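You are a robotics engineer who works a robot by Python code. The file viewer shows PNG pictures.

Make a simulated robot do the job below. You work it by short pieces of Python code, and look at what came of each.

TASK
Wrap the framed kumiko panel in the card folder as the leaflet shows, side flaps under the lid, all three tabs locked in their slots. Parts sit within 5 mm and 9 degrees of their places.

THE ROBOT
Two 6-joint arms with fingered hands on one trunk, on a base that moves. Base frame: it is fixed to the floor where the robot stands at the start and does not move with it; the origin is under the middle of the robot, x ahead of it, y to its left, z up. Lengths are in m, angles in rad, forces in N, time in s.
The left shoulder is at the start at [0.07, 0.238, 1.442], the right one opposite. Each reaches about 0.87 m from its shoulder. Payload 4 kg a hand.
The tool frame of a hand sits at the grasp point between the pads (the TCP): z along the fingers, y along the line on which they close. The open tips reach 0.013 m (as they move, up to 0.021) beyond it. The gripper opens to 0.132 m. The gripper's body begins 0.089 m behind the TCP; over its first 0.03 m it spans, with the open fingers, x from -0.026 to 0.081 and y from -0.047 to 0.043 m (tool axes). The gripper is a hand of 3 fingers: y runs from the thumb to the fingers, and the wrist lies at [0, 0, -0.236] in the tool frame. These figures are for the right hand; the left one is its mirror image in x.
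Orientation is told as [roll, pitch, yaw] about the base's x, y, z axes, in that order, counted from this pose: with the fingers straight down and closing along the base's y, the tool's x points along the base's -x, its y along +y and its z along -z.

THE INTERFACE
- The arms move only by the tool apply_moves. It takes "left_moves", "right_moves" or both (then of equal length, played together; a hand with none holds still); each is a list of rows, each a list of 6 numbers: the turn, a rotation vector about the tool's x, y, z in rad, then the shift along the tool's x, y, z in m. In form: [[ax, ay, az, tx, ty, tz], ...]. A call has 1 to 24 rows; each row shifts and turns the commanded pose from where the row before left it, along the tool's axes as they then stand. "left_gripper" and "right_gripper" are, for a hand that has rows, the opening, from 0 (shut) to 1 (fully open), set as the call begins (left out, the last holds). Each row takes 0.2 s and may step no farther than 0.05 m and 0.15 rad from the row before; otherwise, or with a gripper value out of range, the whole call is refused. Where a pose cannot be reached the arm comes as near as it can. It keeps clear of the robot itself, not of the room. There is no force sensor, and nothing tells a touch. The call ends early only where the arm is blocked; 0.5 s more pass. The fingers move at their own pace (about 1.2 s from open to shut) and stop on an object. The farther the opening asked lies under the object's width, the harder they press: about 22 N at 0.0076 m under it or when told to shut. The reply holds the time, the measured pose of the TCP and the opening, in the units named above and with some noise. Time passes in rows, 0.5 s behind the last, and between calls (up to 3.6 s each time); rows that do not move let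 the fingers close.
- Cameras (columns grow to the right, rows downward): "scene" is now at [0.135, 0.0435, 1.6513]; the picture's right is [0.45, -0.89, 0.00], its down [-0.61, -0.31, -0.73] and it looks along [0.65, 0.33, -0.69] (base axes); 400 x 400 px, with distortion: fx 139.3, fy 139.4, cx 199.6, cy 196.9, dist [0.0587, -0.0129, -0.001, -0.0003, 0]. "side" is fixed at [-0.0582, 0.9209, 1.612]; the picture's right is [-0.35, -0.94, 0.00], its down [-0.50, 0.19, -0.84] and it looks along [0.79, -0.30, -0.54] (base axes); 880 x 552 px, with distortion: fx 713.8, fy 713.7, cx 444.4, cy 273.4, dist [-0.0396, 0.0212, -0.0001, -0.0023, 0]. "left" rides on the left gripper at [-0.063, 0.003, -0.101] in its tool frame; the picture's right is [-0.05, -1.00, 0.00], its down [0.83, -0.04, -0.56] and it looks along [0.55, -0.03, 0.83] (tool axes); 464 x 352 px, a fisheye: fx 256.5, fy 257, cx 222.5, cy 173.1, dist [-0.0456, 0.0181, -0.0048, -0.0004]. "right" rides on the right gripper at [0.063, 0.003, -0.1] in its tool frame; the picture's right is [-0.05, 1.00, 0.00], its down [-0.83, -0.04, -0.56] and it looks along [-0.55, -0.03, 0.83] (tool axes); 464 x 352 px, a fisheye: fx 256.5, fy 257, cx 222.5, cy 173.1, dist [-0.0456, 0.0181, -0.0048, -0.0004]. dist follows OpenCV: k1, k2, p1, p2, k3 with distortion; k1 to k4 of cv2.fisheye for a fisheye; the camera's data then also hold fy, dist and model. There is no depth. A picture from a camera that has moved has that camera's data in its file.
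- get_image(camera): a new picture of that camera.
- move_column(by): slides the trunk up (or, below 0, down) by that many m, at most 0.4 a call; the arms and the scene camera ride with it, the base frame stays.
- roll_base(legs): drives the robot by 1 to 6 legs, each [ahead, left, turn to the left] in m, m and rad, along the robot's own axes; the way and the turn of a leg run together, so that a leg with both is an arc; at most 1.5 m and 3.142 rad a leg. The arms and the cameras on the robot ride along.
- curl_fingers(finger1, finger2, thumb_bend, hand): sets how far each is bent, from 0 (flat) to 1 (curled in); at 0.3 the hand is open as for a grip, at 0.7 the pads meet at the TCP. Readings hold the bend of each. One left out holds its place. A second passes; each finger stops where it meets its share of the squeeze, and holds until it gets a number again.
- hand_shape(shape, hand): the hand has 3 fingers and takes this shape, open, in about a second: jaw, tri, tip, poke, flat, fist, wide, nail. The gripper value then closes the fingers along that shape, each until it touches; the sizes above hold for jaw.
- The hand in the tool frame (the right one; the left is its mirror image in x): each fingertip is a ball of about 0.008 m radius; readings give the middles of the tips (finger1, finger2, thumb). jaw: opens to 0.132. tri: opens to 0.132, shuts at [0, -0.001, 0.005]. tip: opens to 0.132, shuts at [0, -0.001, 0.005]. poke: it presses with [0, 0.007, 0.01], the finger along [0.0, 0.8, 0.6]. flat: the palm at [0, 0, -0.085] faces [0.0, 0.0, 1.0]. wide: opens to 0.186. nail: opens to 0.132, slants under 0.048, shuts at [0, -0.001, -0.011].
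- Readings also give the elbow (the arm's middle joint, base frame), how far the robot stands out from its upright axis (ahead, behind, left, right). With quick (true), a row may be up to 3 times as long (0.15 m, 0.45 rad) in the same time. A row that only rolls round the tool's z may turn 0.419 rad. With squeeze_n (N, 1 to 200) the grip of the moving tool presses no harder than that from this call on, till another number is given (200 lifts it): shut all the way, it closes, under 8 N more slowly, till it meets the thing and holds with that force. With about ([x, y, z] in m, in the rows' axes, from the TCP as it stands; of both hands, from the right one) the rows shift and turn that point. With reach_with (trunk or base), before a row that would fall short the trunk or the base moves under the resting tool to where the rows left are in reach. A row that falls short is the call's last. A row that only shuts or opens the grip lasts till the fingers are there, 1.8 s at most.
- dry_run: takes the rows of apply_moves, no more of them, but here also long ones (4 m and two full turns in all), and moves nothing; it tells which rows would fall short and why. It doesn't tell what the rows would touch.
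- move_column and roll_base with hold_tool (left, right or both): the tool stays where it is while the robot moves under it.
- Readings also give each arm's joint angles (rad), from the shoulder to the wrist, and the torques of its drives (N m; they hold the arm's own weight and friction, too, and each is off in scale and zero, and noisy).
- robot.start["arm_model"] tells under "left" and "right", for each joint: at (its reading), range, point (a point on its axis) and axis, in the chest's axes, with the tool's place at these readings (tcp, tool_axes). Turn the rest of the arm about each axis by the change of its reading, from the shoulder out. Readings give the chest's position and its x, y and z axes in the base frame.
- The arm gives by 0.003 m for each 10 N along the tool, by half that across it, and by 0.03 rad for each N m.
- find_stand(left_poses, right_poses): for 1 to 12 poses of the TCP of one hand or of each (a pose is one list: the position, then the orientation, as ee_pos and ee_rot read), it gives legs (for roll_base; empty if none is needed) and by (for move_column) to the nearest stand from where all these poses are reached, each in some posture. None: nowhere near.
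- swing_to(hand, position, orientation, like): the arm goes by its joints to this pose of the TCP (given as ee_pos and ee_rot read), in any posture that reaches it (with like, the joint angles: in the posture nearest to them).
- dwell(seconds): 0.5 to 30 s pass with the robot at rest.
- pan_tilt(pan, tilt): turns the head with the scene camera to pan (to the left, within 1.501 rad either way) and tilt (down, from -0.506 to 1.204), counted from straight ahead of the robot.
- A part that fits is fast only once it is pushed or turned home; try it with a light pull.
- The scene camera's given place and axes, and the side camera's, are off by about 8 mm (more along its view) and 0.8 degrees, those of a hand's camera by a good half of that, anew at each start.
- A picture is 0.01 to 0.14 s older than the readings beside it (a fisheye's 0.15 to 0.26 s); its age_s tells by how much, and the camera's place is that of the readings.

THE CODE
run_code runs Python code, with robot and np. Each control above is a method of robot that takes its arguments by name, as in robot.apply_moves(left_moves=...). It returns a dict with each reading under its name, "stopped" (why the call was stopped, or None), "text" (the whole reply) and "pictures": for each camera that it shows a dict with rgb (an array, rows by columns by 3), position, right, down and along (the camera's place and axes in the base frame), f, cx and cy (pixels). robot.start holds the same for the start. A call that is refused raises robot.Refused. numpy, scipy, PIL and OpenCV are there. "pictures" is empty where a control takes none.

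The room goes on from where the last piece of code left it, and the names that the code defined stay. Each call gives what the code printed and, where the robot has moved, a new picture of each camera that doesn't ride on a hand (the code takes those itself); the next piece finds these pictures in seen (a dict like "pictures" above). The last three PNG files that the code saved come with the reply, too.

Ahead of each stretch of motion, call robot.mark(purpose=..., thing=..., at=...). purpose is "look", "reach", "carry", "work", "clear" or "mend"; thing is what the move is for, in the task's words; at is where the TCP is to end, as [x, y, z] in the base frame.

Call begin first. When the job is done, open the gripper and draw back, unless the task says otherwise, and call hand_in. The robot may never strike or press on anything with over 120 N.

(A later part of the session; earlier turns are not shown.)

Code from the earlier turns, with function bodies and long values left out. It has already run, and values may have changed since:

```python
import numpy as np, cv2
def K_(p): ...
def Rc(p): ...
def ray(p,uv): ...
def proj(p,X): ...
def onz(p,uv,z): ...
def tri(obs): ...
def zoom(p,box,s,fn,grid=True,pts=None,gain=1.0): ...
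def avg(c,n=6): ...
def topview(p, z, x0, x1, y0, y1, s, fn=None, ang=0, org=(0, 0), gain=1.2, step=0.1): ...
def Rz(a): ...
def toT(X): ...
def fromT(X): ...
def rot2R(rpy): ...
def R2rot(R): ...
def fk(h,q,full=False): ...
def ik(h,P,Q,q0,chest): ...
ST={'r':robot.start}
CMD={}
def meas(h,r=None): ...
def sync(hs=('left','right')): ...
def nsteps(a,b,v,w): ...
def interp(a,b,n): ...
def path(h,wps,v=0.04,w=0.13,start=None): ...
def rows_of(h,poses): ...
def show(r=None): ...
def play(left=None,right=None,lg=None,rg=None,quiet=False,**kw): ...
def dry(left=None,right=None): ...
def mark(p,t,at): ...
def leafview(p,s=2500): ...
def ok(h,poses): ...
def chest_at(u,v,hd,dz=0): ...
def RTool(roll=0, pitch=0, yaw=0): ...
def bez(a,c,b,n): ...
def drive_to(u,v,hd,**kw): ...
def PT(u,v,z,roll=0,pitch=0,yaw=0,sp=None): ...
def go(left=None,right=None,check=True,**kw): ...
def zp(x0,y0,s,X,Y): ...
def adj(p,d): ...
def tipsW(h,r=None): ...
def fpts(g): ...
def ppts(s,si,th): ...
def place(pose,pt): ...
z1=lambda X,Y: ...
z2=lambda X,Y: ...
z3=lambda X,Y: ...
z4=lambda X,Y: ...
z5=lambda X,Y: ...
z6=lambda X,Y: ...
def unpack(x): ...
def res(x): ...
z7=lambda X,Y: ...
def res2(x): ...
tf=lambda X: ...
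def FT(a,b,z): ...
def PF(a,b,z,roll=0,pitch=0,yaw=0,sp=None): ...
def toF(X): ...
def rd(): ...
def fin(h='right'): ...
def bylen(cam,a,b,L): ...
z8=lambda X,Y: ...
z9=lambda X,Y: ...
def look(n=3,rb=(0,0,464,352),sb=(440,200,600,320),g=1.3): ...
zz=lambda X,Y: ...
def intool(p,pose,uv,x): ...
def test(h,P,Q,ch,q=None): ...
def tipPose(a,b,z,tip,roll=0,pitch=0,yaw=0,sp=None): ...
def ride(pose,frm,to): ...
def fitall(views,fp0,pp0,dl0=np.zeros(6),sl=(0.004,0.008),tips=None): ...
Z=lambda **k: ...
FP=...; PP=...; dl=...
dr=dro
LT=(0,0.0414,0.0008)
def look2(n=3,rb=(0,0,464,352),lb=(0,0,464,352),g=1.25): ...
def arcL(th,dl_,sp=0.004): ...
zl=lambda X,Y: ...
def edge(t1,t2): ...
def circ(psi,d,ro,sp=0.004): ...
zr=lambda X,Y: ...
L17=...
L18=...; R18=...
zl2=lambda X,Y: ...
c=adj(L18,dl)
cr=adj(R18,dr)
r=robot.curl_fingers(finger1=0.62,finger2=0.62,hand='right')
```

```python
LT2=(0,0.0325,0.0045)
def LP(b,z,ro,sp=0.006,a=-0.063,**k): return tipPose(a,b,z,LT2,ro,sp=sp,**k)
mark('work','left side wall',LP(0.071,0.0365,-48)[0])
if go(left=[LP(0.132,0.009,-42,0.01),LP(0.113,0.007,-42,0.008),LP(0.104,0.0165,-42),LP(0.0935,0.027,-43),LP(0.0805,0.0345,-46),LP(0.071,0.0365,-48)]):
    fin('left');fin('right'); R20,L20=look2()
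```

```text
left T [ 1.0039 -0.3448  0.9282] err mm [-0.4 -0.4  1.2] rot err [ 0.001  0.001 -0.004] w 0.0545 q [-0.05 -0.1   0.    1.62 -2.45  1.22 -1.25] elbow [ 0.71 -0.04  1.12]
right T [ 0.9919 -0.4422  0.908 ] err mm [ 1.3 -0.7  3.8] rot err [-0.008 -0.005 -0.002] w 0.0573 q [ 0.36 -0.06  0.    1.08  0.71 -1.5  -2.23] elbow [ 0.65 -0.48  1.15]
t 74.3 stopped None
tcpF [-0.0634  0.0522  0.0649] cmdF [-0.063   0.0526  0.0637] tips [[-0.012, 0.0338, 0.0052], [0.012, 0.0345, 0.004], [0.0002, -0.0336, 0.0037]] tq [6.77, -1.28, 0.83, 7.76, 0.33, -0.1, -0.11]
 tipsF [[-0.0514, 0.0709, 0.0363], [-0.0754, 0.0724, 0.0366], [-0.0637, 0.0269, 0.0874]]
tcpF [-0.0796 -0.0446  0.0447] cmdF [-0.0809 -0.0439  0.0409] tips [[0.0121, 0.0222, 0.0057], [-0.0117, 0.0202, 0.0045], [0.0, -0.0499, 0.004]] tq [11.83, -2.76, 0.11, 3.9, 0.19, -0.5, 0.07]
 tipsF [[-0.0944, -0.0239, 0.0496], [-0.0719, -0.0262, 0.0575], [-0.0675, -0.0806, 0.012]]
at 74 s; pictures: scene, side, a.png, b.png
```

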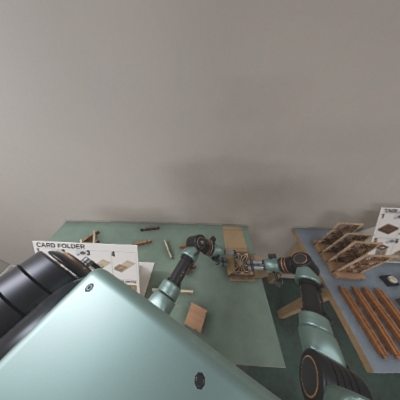

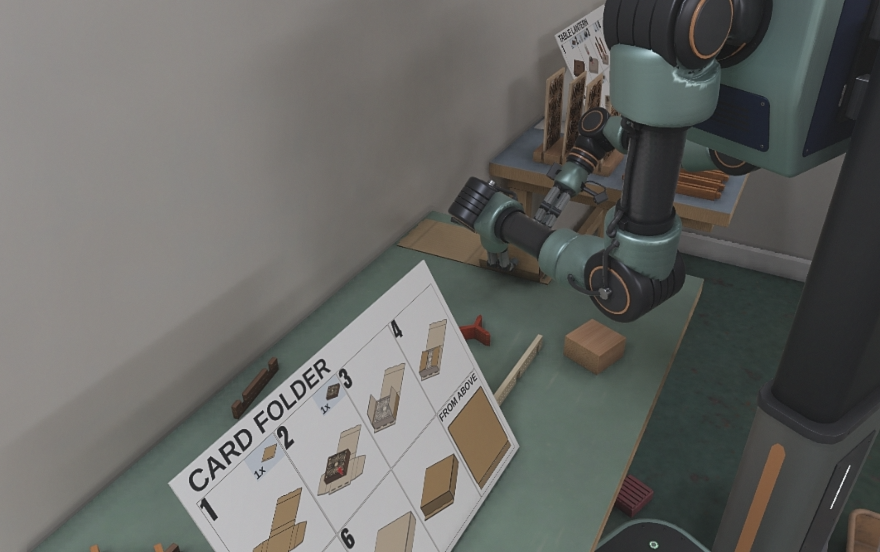

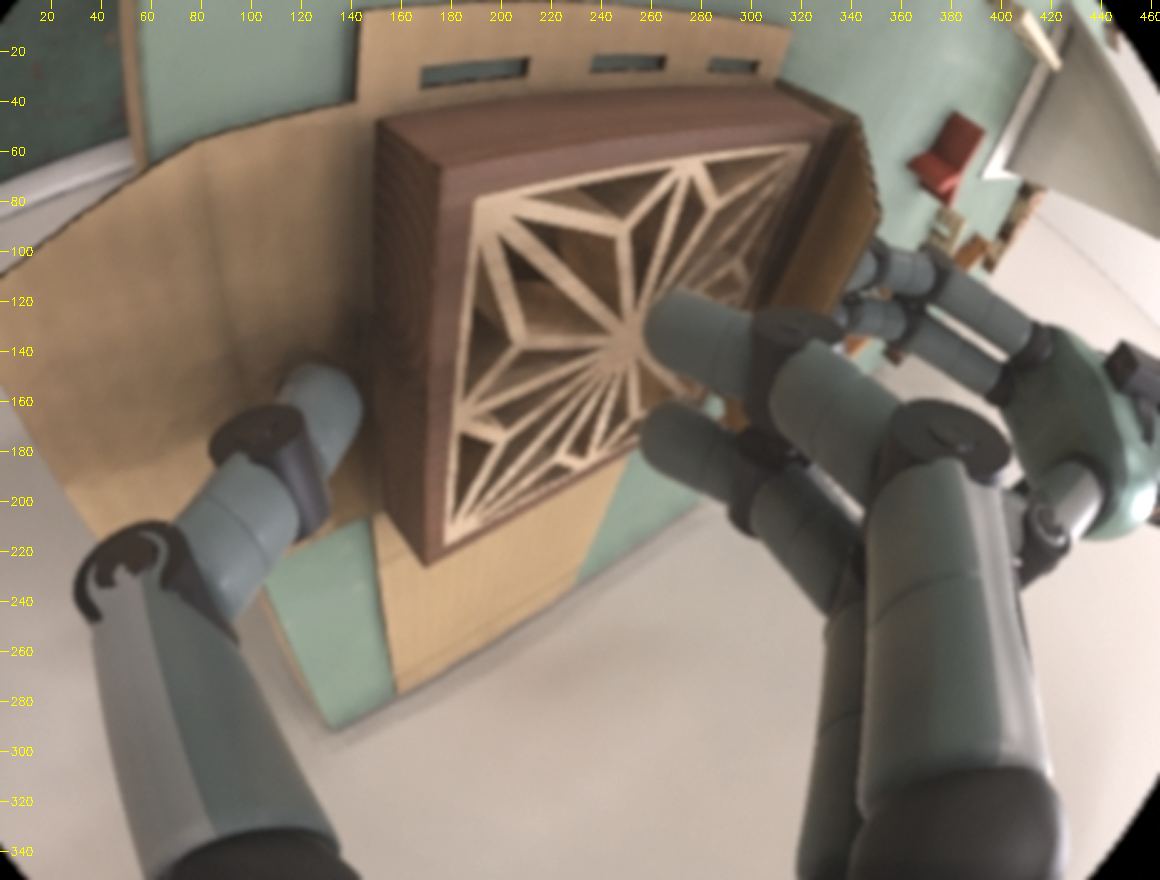

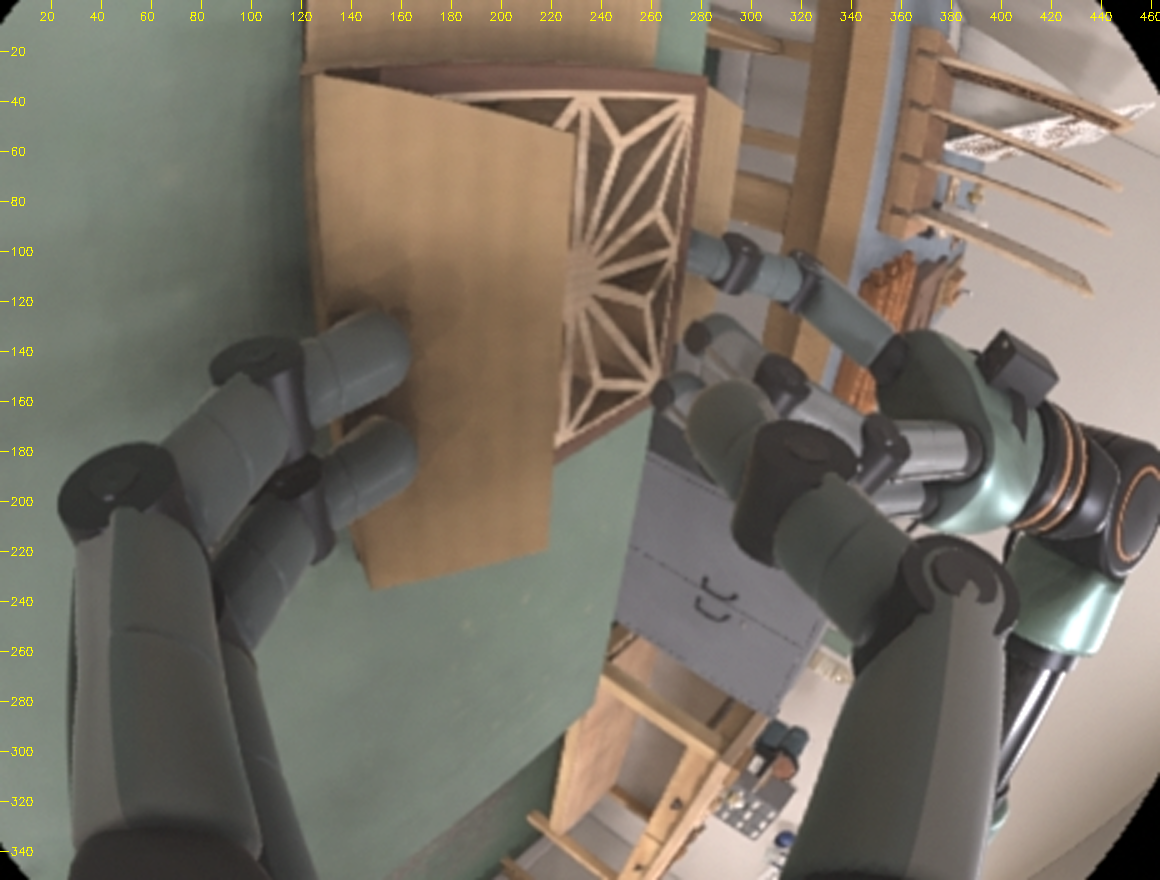

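```python
z25=lambda X,Y:zp(0,0,2.5,X,Y); c=adj(L20,dl); cr=adj(R20,dr)
print('tip',bylen(c,z25(575,133),z25(549,548),0.0985).round(4),'crease',bylen(c,z25(318,76),z25(372,588),0.1212).round(4))
print(toF(tri([(c,z25(549,548)),(cr,z25(880,215))])[0]).round(4),toF(tri([(c,z25(372,588)),(cr,z25(858,116))])[0]).round(4))
mark('work','left side wall',LP(0.0695,0.021,-48)[0])
if go(left=[LP(0.080,0.031,-48),LP(0.081,0.022,-48),LP(0.0695,0.021,-48,0.004)]):
    fin('left');fin('right'); R21,L21=look2()
```

```text
tip [[-0.0129  0.0374  0.0533]
 [-0.1114  0.037   0.0533]] crease [[-0.0013  0.0723  0.0248]
 [-0.1225  0.0732  0.0248]]
[-0.111   0.0371  0.0533] [-0.1225  0.0727  0.024 ]
left T [ 1.0035 -0.3473  0.9158] err mm [-0.9 -1.5  4.3] rot err [ 0.004 -0.004 -0.002] w 0.045 q [-0.05 -0.1   0.    1.57 -2.45  1.18 -1.28] elbow [ 0.71 -0.04  1.12]
right T [ 0.991  -0.4438  0.9059] err mm [ 0.4 -2.3  1.7] rot err [-0.004 -0.005 -0.   ] w 0.0564 q [ 0.36 -0.06  0.    1.07  0.71 -1.5  -2.23] elbow [ 0.65 -0.48  1.15]
t 76.3 stopped None
tcpF [-0.0639  0.0497  0.0525] cmdF [-0.063   0.0511  0.0482] tips [[-0.0124, 0.0257, 0.0026], [0.0122, 0.0345, 0.0057], [0.0002, -0.0336, 0.0037]] tq [4.3, -0.07, 0.48, 3.76, -0.49, -0.11, -0.01]
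 tipsF [[-0.0514, 0.065, 0.0318], [-0.076, 0.0687, 0.0231], [-0.0643, 0.0244, 0.0749]]
tcpF [-0.0806 -0.0462  0.0426] cmdF [-0.0809 -0.0439  0.0409] tips [[0.0121, 0.0222, 0.0057], [-0.0117, 0.0202, 0.0045], [0.0002, -0.0486, 0.0043]] tq [11.75, -1.95, 0.04, 5.03, 0.02, -0.36, 0.09]
 tipsF [[-0.0953, -0.0255, 0.0476], [-0.0729, -0.0278, 0.0555], [-0.0688, -0.0808, 0.0103]]
at 76 s; pictures: scene, side, a.png, b.png
```

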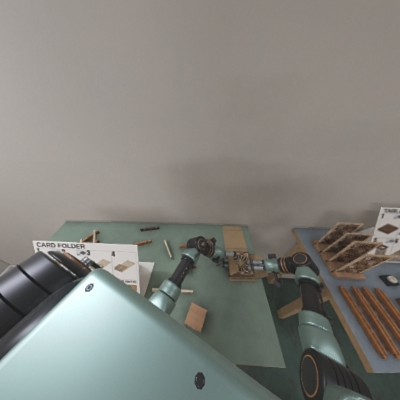

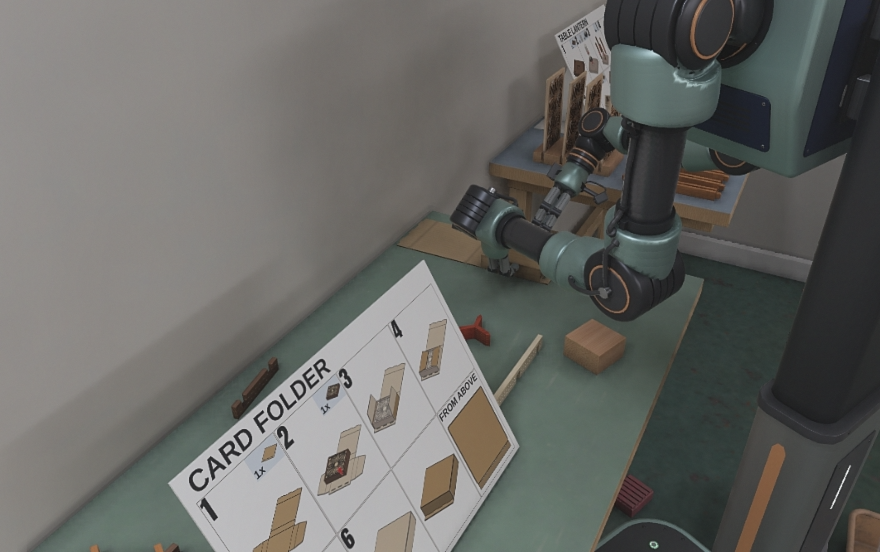

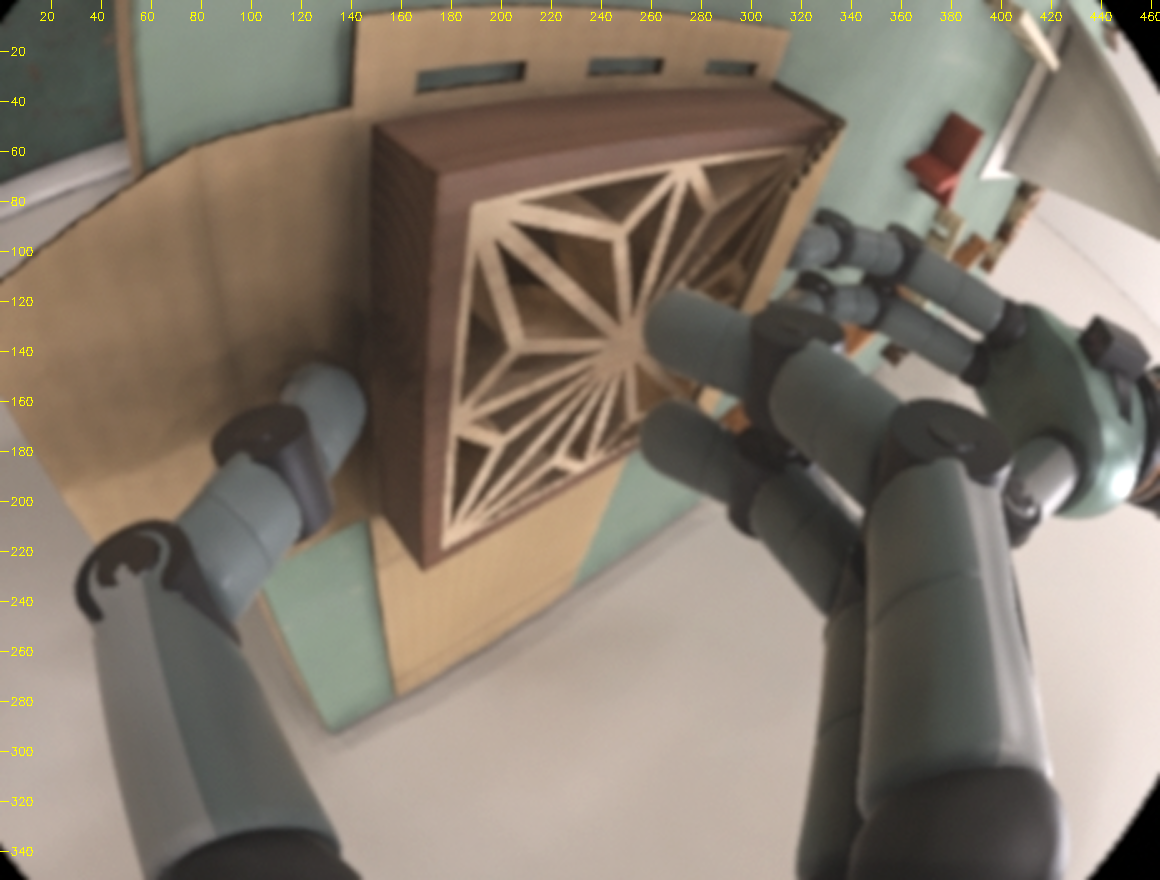

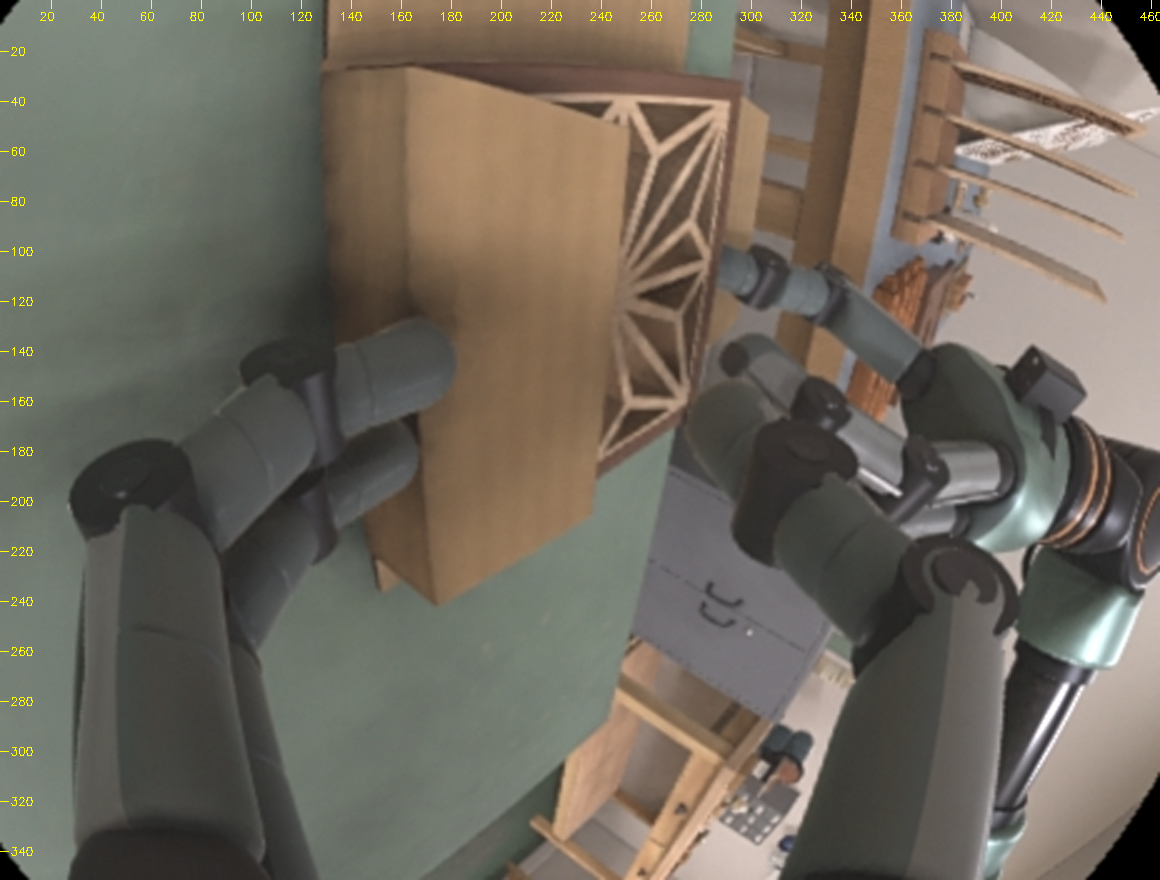

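```python
mark('work','left side flap',LP(0.036,0.0345,-57)[0])
if go(left=[LP(0.0705,0.028,-48),LP(0.068,0.034,-49),LP(0.061,0.038,-51),LP(0.048,0.038,-54),LP(0.036,0.0345,-57)]):
    fin('left');fin('right'); R22,L22=look2()
```

```text
left T [ 1.006  -0.3747  0.9273] err mm [ 0.4  0.1 -0.2] rot err [ 0.006 -0.004 -0.002] w 0.052 q [-0.03 -0.1   0.    1.49 -2.27  1.11 -1.39] elbow [ 0.72 -0.04  1.12]
right T [ 0.991  -0.4436  0.9058] err mm [ 0.5 -2.1  1.6] rot err [-0.006 -0.004 -0.003] w 0.0564 q [ 0.36 -0.06  0.    1.08  0.71 -1.5  -2.23] elbow [ 0.65 -0.48  1.15]
t 78.9 stopped None
tcpF [-0.0626  0.0222  0.064 ] cmdF [-0.063   0.0221  0.0642] tips [[-0.0123, 0.0329, 0.0054], [0.0122, 0.032, 0.0049], [0.0002, -0.0336, 0.0037]] tq [7.53, -2.32, 0.49, 6.8, 0.26, 0.02, -0.02]
 tipsF [[-0.0502, 0.0357, 0.0336], [-0.0747, 0.0357, 0.0345], [-0.063, 0.0006, 0.09]]
tcpF [-0.0805 -0.046   0.0425] cmdF [-0.0809 -0.0439  0.0409] tips [[0.0121, 0.0222, 0.0057], [-0.0117, 0.0202, 0.0045], [0.0002, -0.0486, 0.0043]] tq [12.99, -2.19, 0.09, 4.8, 0.18, -0.33, 0.03]
 tipsF [[-0.0952, -0.0253, 0.0475], [-0.0728, -0.0276, 0.0554], [-0.0688, -0.0807, 0.0102]]
at 79 s; pictures: scene, side, a.png, b.png
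```

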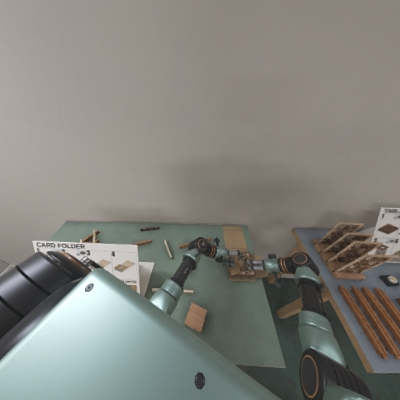

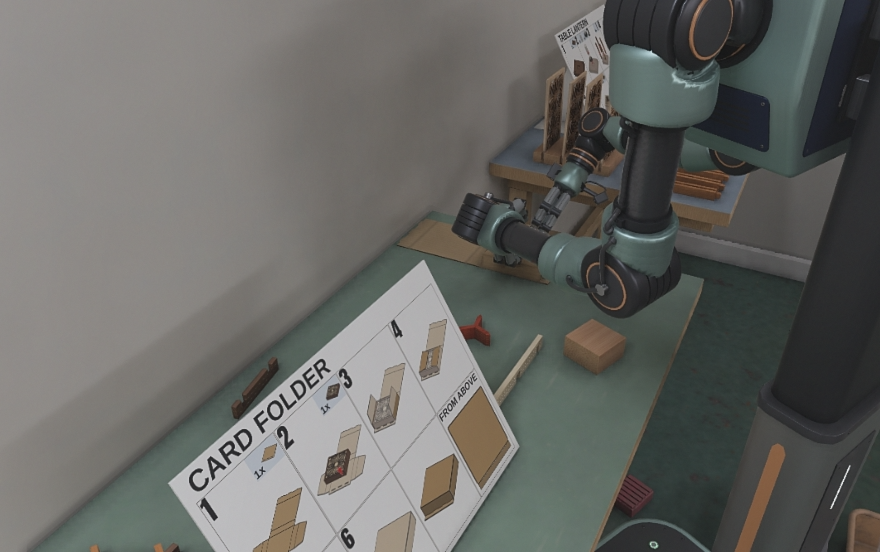

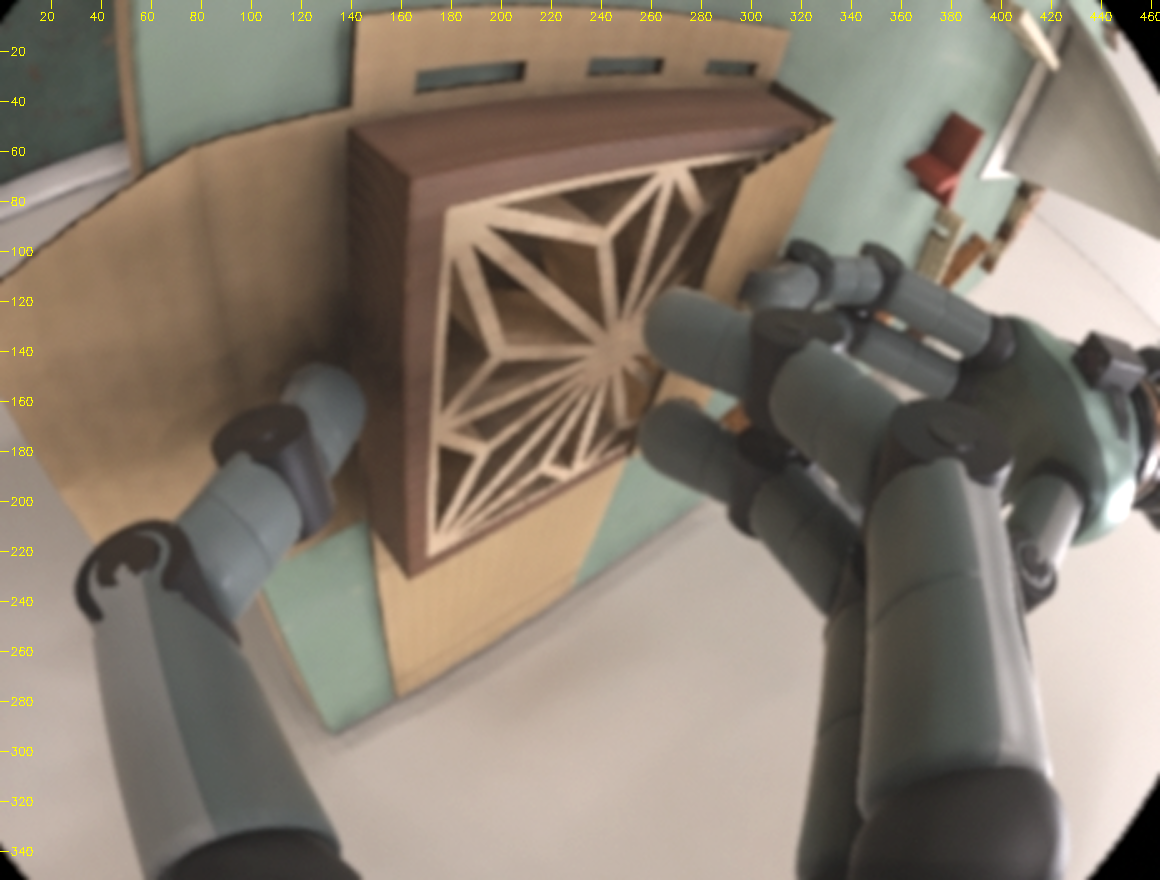

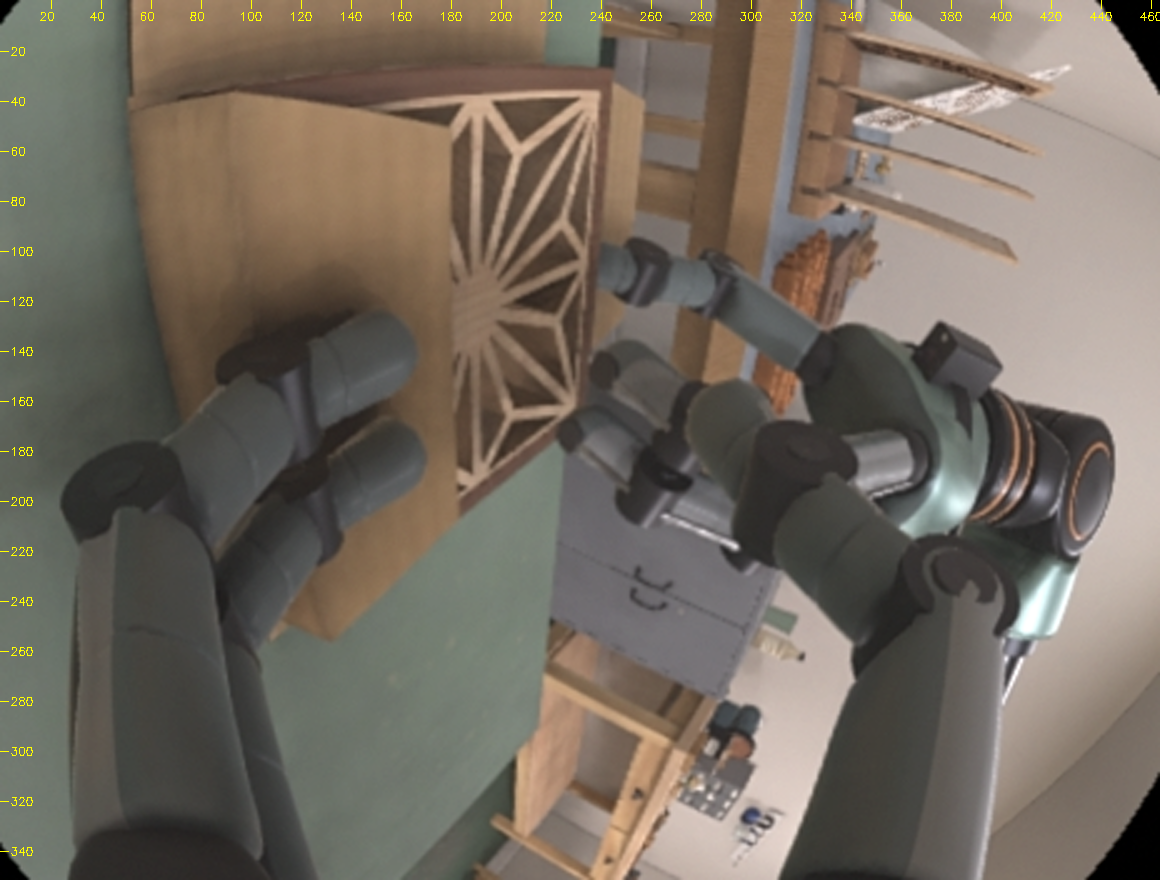

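```python
Z25=lambda **k:{n:z25(*v) for n,v in k.items()}
vR=('right',R22,Z25(lipR=(354,20),lipL=(789,31),rnR=(351,105),eR=(398,696),eL=(575,586)),Z25(NR=(412,178),FR=(409,580),iNR=(447,211),iFR=(427,558),bNR=(349,129)))
vL=('left',L22,Z25(rfL=(131,100)),Z25(FR=(613,68),iFR=(598,90),NR=(584,408)))
FPn,PP,dl_,dr_=fitall([vR,vL],FP,PP,dl,sl=(0.0012,0.004))
c=adj(L22,dl); cr=adj(R22,dr)
print('tip',bylen(c,z25(451,127),z25(458,517),0.0985).round(4),'crease',bylen(c,z25(236,93),z25(333,640),0.1212).round(4))
print(toF(tri([(c,z25(458,517)),(cr,z25(742,176))])[0]).round(4),toF(tri([(c,z25(333,640)),(cr,z25(833,120))])[0]).round(4), toF(fromT(FPn[:3])))
```

```text
folder [ 1.0713 -0.397   0.8633  0.0438] panel rel [-0.0615 -0.0053  0.023 ] -0.6 rms 0.82
dr+ [ 0.0006 -0.0005  0.0008  0.0011  0.0018  0.0027] dl [ 0.0021 -0.0037  0.0037 -0.0029 -0.0005 -0.0056]
tip [[-0.0139  0.009   0.0293]
 [-0.1124  0.0098  0.0293]] crease [[-0.0021  0.0546  0.0262]
 [-0.1233  0.0554  0.0262]]
[-0.1113  0.0098  0.0293] [-0.1227  0.0549  0.0253] [ 0.00169988 -0.00289915  0.        ]
at 79 s; pictures: none, as the robot has not moved
```

```python
FP=FPn.copy(); fin('left'); fin('right')
RTH=(0,-0.0505,0.0045)
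def RP(b,z,ro=40,pi=-20,sp=0.006,a=-0.064,ya=0): return tipPose(a,b,z,RTH,ro,pi,ya,sp=sp)
mark('mend','framed kumiko panel',RP(-0.067,0.014)[0])
pl=path('left',[LP(0.0425,0.0345,-57,0.002,a=-0.0645),LP(0.0455,0.0345,-57,0.002,a=-0.0645)]); pr=path('right',[RP(-0.080,0.014),RP(-0.076,0.014,sp=0.002),RP(-0.0672,0.014,sp=0.003)])
assert 'short' not in ok('left',pl) and 'short' not in ok('right',pr)
play(pl,pr); fin('left'); fin('right'); R23,L23=look2()
```

```text
tcpF [-0.0643  0.0252  0.064 ] cmdF [-0.0647  0.025   0.0642] tips [[-0.0123, 0.0329, 0.0054], [0.0122, 0.032, 0.0049], [0.0002, -0.0336, 0.0037]] tq [7.53, -2.32, 0.49, 6.8, 0.26, 0.02, -0.02]
 tipsF [[-0.0518, 0.0387, 0.0336], [-0.0763, 0.0387, 0.0345], [-0.0647, 0.0036, 0.09]]
tcpF [-0.0822 -0.043   0.0425] cmdF [-0.0826 -0.041   0.0409] tips [[0.0121, 0.0222, 0.0057], [-0.0117, 0.0202, 0.0045], [0.0002, -0.0486, 0.0043]] tq [12.99, -2.19, 0.09, 4.8, 0.18, -0.33, 0.03]
 tipsF [[-0.0969, -0.0223, 0.0475], [-0.0745, -0.0246, 0.0554], [-0.0706, -0.0777, 0.0102]]
left T [ 1.0063 -0.3703  0.9295] err mm [ 0.8 -2.   2. ] rot err [ 0.001  0.    -0.005] w 0.0527 q [-0.04 -0.09  0.    1.51 -2.26  1.12 -1.39] elbow [ 0.72 -0.04  1.12]
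right T [ 0.9963 -0.4316  0.9128] err mm [-0.2  0.1  1.8] rot err [ 0.001 -0.001 -0.002] w 0.059 q [ 0.36 -0.08  0.    1.09  0.69 -1.51 -2.21] elbow [ 0.65 -0.47  1.15]
t 80.7 stopped None
tcpF [-0.0637  0.0296  0.0662] cmdF [-0.0645  0.0316  0.0642] tips [[-0.0123, 0.0325, 0.0042], [0.0122, 0.032, 0.0049], [0.0002, -0.0336, 0.0037]] tq [5.88, -0.64, 0.6, 5.98, -0.16, -0.09, -0.07]
 tipsF [[-0.0514, 0.0437, 0.0367], [-0.0759, 0.043, 0.0367], [-0.064, 0.0081, 0.0923]]
tcpF [-0.0765 -0.0313  0.0495] cmdF [-0.0763 -0.0314  0.0477] tips [[0.0121, 0.0222, 0.0057], [-0.0117, 0.0202, 0.0045], [0.0, -0.0508, 0.0041]] tq [15.18, -3.51, 0.1, 7.18, 0.61, -0.26, 0.02]
 tipsF [[-0.0912, -0.0106, 0.0547], [-0.0687, -0.013, 0.0625], [-0.0643, -0.0676, 0.0158]]
at 81 s; pictures: scene, side, a.png, b.png
```

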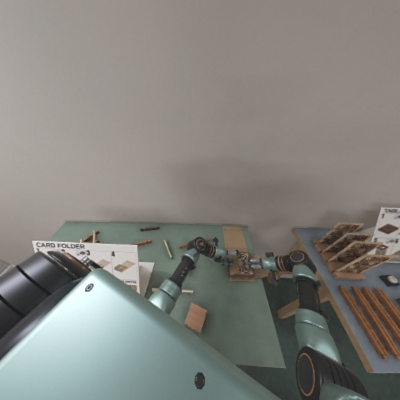

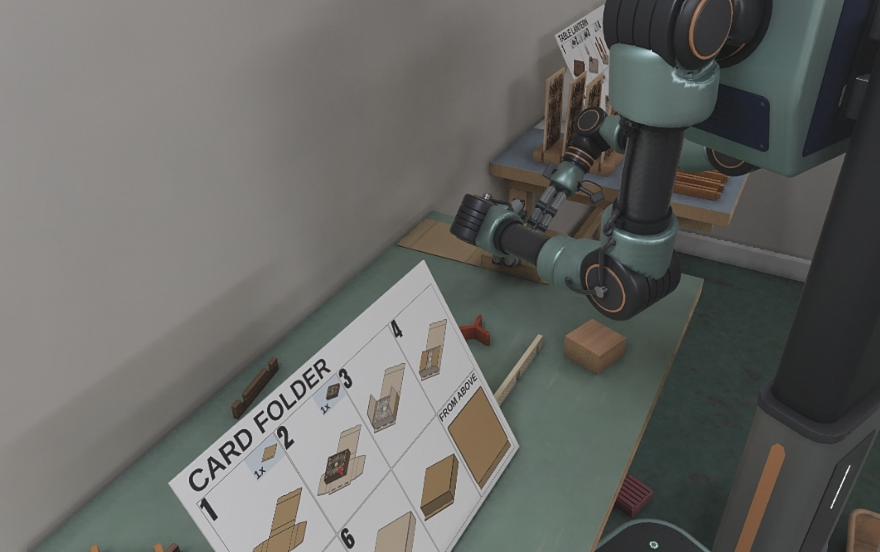

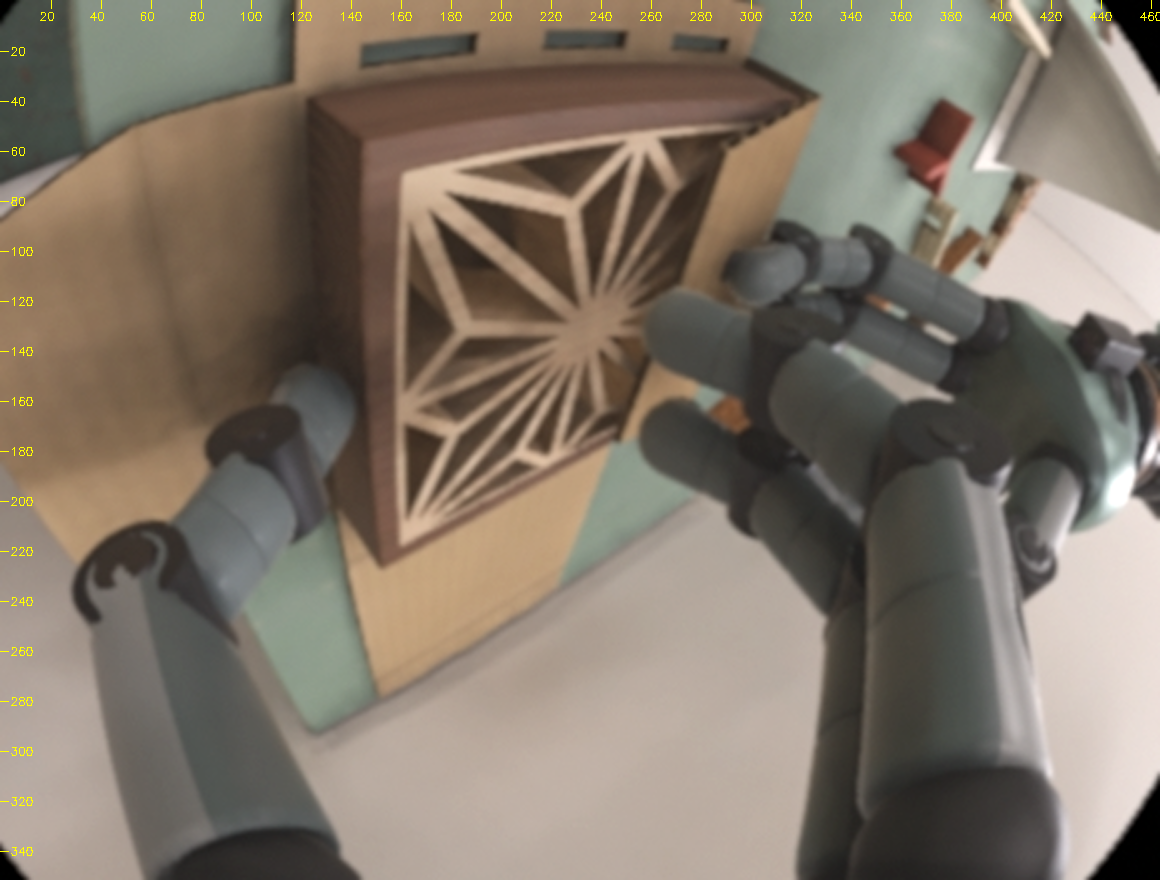

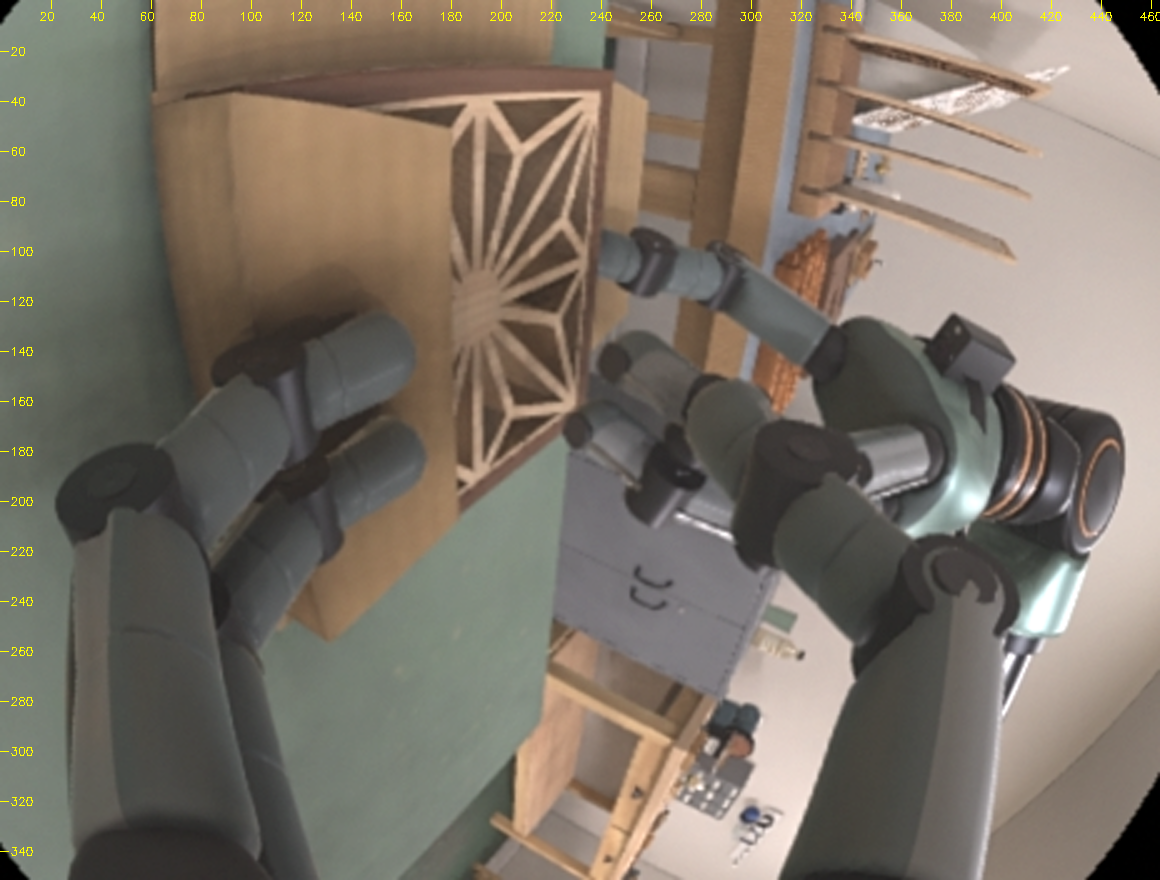

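```python
vR=('right',R23,Z25(rnR=(293,81),eR=(382,697),eL=(558,587)),Z25(NR=(361,141),FR=(383,568),iNR=(402,174),iFR=(400,546),bNR=(307,99)))
vL=('left',L23,Z25(rfL=(153,95)),Z25(FR=(613,70),iFR=(599,91),NR=(585,408)))
FPn,PP,dl_,dr_=fitall([vR,vL],FP,PP,dl,sl=(0.0012,0.004)); print(toF(fromT(FPn[:3])))
def digit(x,y,z=0.005,sg=1):
    a=abs(y); my=np.interp(a,[0.008,0.021,0.033,0.05,0.074],[0.044,0.05,0.056,0.06,0.058]); dy=np.interp(a,[0.008,0.021,0.033,0.05,0.074],[0.025,0.036,0.046,0.058,0.066]); dz=np.interp(a,[0.008,0.033,0.074],[-0.013,-0.015,-0.022])
    P=np.array([(x,0.04*sg,-0.098),(x,my*sg,-0.048),(x,dy*sg,dz),(x,y,z)]); o=[]
    for i in range(3):
        for t in np.linspace(0,1,6): o.append(np.r_[P[i]+(P[i+1]-P[i])*t,0.008 if (i==2 and t>0) else 0.011])
    return o
def handpts(h,pose,fy,ty):
    sx=1 if h=='right' else -1
    o=digit(0.012,fy)+digit(-0.012,fy)+digit(0,ty,sg=-1)
    for z in (-0.115,-0.14,-0.17,-0.2,-0.236):
        for y in (-0.018,0.018): o.append([0,y if z>-0.15 else 0,z,0.03 if z>-0.15 else 0.042])
    o+=[[0.063*sx,0,-0.108,0.022],[0.04*sx,0,-0.125,0.012]]
    o=np.array(o); return np.c_[toF(pose[0]+o[:,:3]@pose[1].T),o[:,3]]
def gap(A,B): return (np.linalg.norm(A[:,None,:3]-B[None,:,:3],axis=2)-A[:,None,3]-B[None,:,3]).min()
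A=handpts('left',CMD['left'],0.0325,-0.0336)
aa=-0.082
W=[RP(-0.10,0.022,46,-20,0.02,aa),RP(-0.150,0.012,50,-22,0.02,aa),RP(-0.152,-0.016,50,-22,0.012,aa),RP(-0.124,-0.018,50,-22,0.01,aa),RP(-0.119,0.010,50,-22,0.008,aa),RP(-0.104,0.017,48,-20,0.007,aa),RP(-0.088,0.019,46,-20,0.007,aa),RP(-0.0725,0.020,44,-20,0.005,aa),RP(-0.071,0.031,44,-20,0.006,aa),RP(-0.062,0.039,44,-20,0.006,aa),RP(-0.048,0.038,44,-20,0.006,aa)]
for w in W:
    B=handpts('right',w,0.021,-0.0505); print(round(gap(A,B),3),toF(w[0]+w[1]@np.array([0.012,0.021,0.005])).round(3))
print(ok('right',[w[:2] for w in W])[:300])
```

```text
folder [ 1.0713 -0.3951  0.8633  0.0388] panel rel [-0.0622 -0.0023  0.023 ] -0.25 rms 0.65
dr+ [-0.0011 -0.0003  0.0008 -0.0003 -0.0008  0.0003] dl [ 0.0015 -0.0026  0.0029 -0.0043 -0.0015 -0.0051]
[0.00004367 0.0019247  0.        ]
0.05 [-0.111 -0.05   0.066]
0.102 [-0.114 -0.104  0.058]
0.109 [-0.114 -0.106  0.03 ]
0.084 [-0.114 -0.078  0.028]
0.073 [-0.114 -0.073  0.056]
0.056 [-0.111 -0.056  0.063]
0.04 [-0.111 -0.038  0.063]
0.026 [-0.11  -0.021  0.062]
0.021 [-0.11  -0.019  0.073]
0.014 [-0.11  -0.01   0.081]
0.008 [-0.11   0.004  0.08 ]
right hand would fall short: row 3 (row 3: the arm is stretched; short by 0.01 m and 0.0 rad; another posture of the arm reaches the last pose; with reach_with the robot looks for a place from which the rows are in reach)
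right fingertips at the last pose, as now bent (base frame): [[0.989, 0.32, 0.
at 81 s; pictures: scene, side
```

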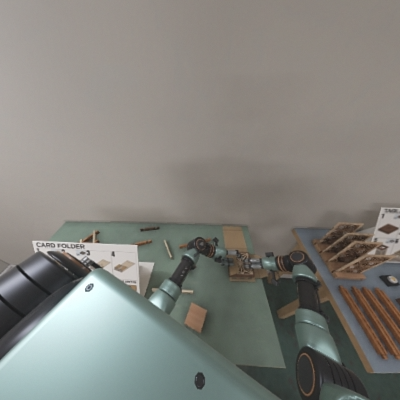

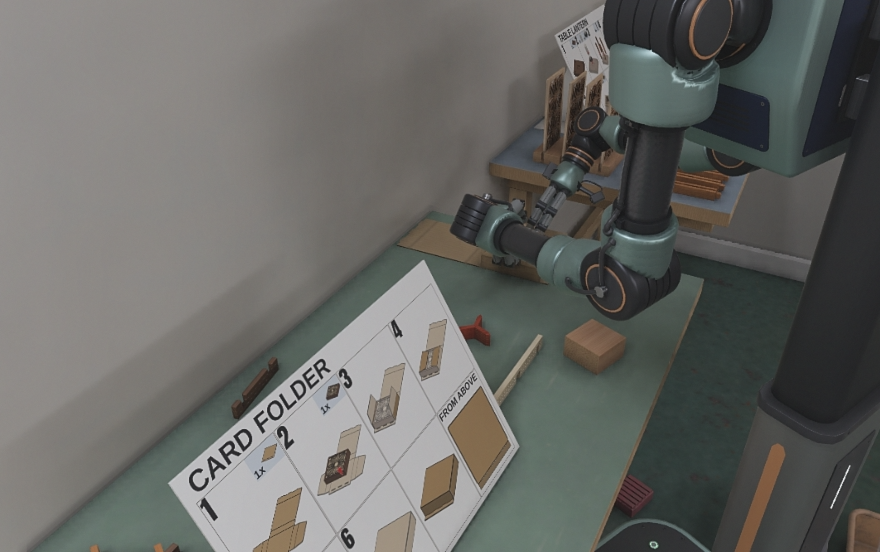

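```python
FP=FPn.copy()
W=[RP(-0.10,0.022,46,-20,0.02,aa,-4),RP(-0.148,0.012,50,-22,0.02,aa,-10),RP(-0.151,-0.016,50,-22,0.012,aa,-12),RP(-0.124,-0.018,50,-22,0.01,aa,-10),RP(-0.119,0.010,50,-22,0.008,aa,-7),RP(-0.104,0.017,48,-20,0.007,aa,-4),RP(-0.088,0.019,46,-20,0.007,aa,-2),RP(-0.0725,0.020,44,-20,0.005,aa)]
mark('reach','right side flap',W[3][0])
if go(right=W[:4],quiet=True):
    mark('work','right side wall',W[-1][0])
    if go(right=W[4:]):
        fin('left');fin('right'); R24,L24=look2()
```

```text
left T [ 1.0064 -0.3698  0.9297] err mm [ 1.  -1.5  2.2] rot err [ 0.004 -0.002 -0.003] w 0.0534 q [-0.04 -0.09  0.    1.51 -2.26  1.12 -1.38] elbow [ 0.72 -0.04  1.12]
right T [ 0.9766 -0.4392  0.9199] err mm [-1.2 -1.1  0.6] rot err [ 0.     0.    -0.003] w 0.0613 q [ 0.34 -0.04  0.    1.12  0.79 -1.57 -2.22] elbow [ 0.64 -0.48  1.15]
t 86.5 stopped None
tcpF [-0.0638  0.0277  0.0664] cmdF [-0.0647  0.0293  0.0642] tips [[-0.0119, 0.0336, 0.0053], [0.0113, 0.0326, 0.0053], [0.0002, -0.0336, 0.0037]] tq [6.09, -0.69, 1.01, 5.3, -0.14, -0.06, -0.04]
 tipsF [[-0.0519, 0.0417, 0.0354], [-0.0751, 0.0411, 0.0362], [-0.064, 0.0062, 0.0925]]
tcpF [-0.0963 -0.0404  0.0566] cmdF [-0.0951 -0.0393  0.056 ] tips [[0.0121, 0.0222, 0.0057], [-0.0117, 0.0202, 0.0045], [0.0001, -0.053, 0.004]] tq [14.82, -3.72, 0.11, 7.06, 1.1, -0.41, 0.01]
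 tipsF [[-0.1115, -0.0204, 0.0631], [-0.089, -0.0227, 0.0707], [-0.0829, -0.0757, 0.0193]]
at 86 s; pictures: scene, side, a.png, b.png
```

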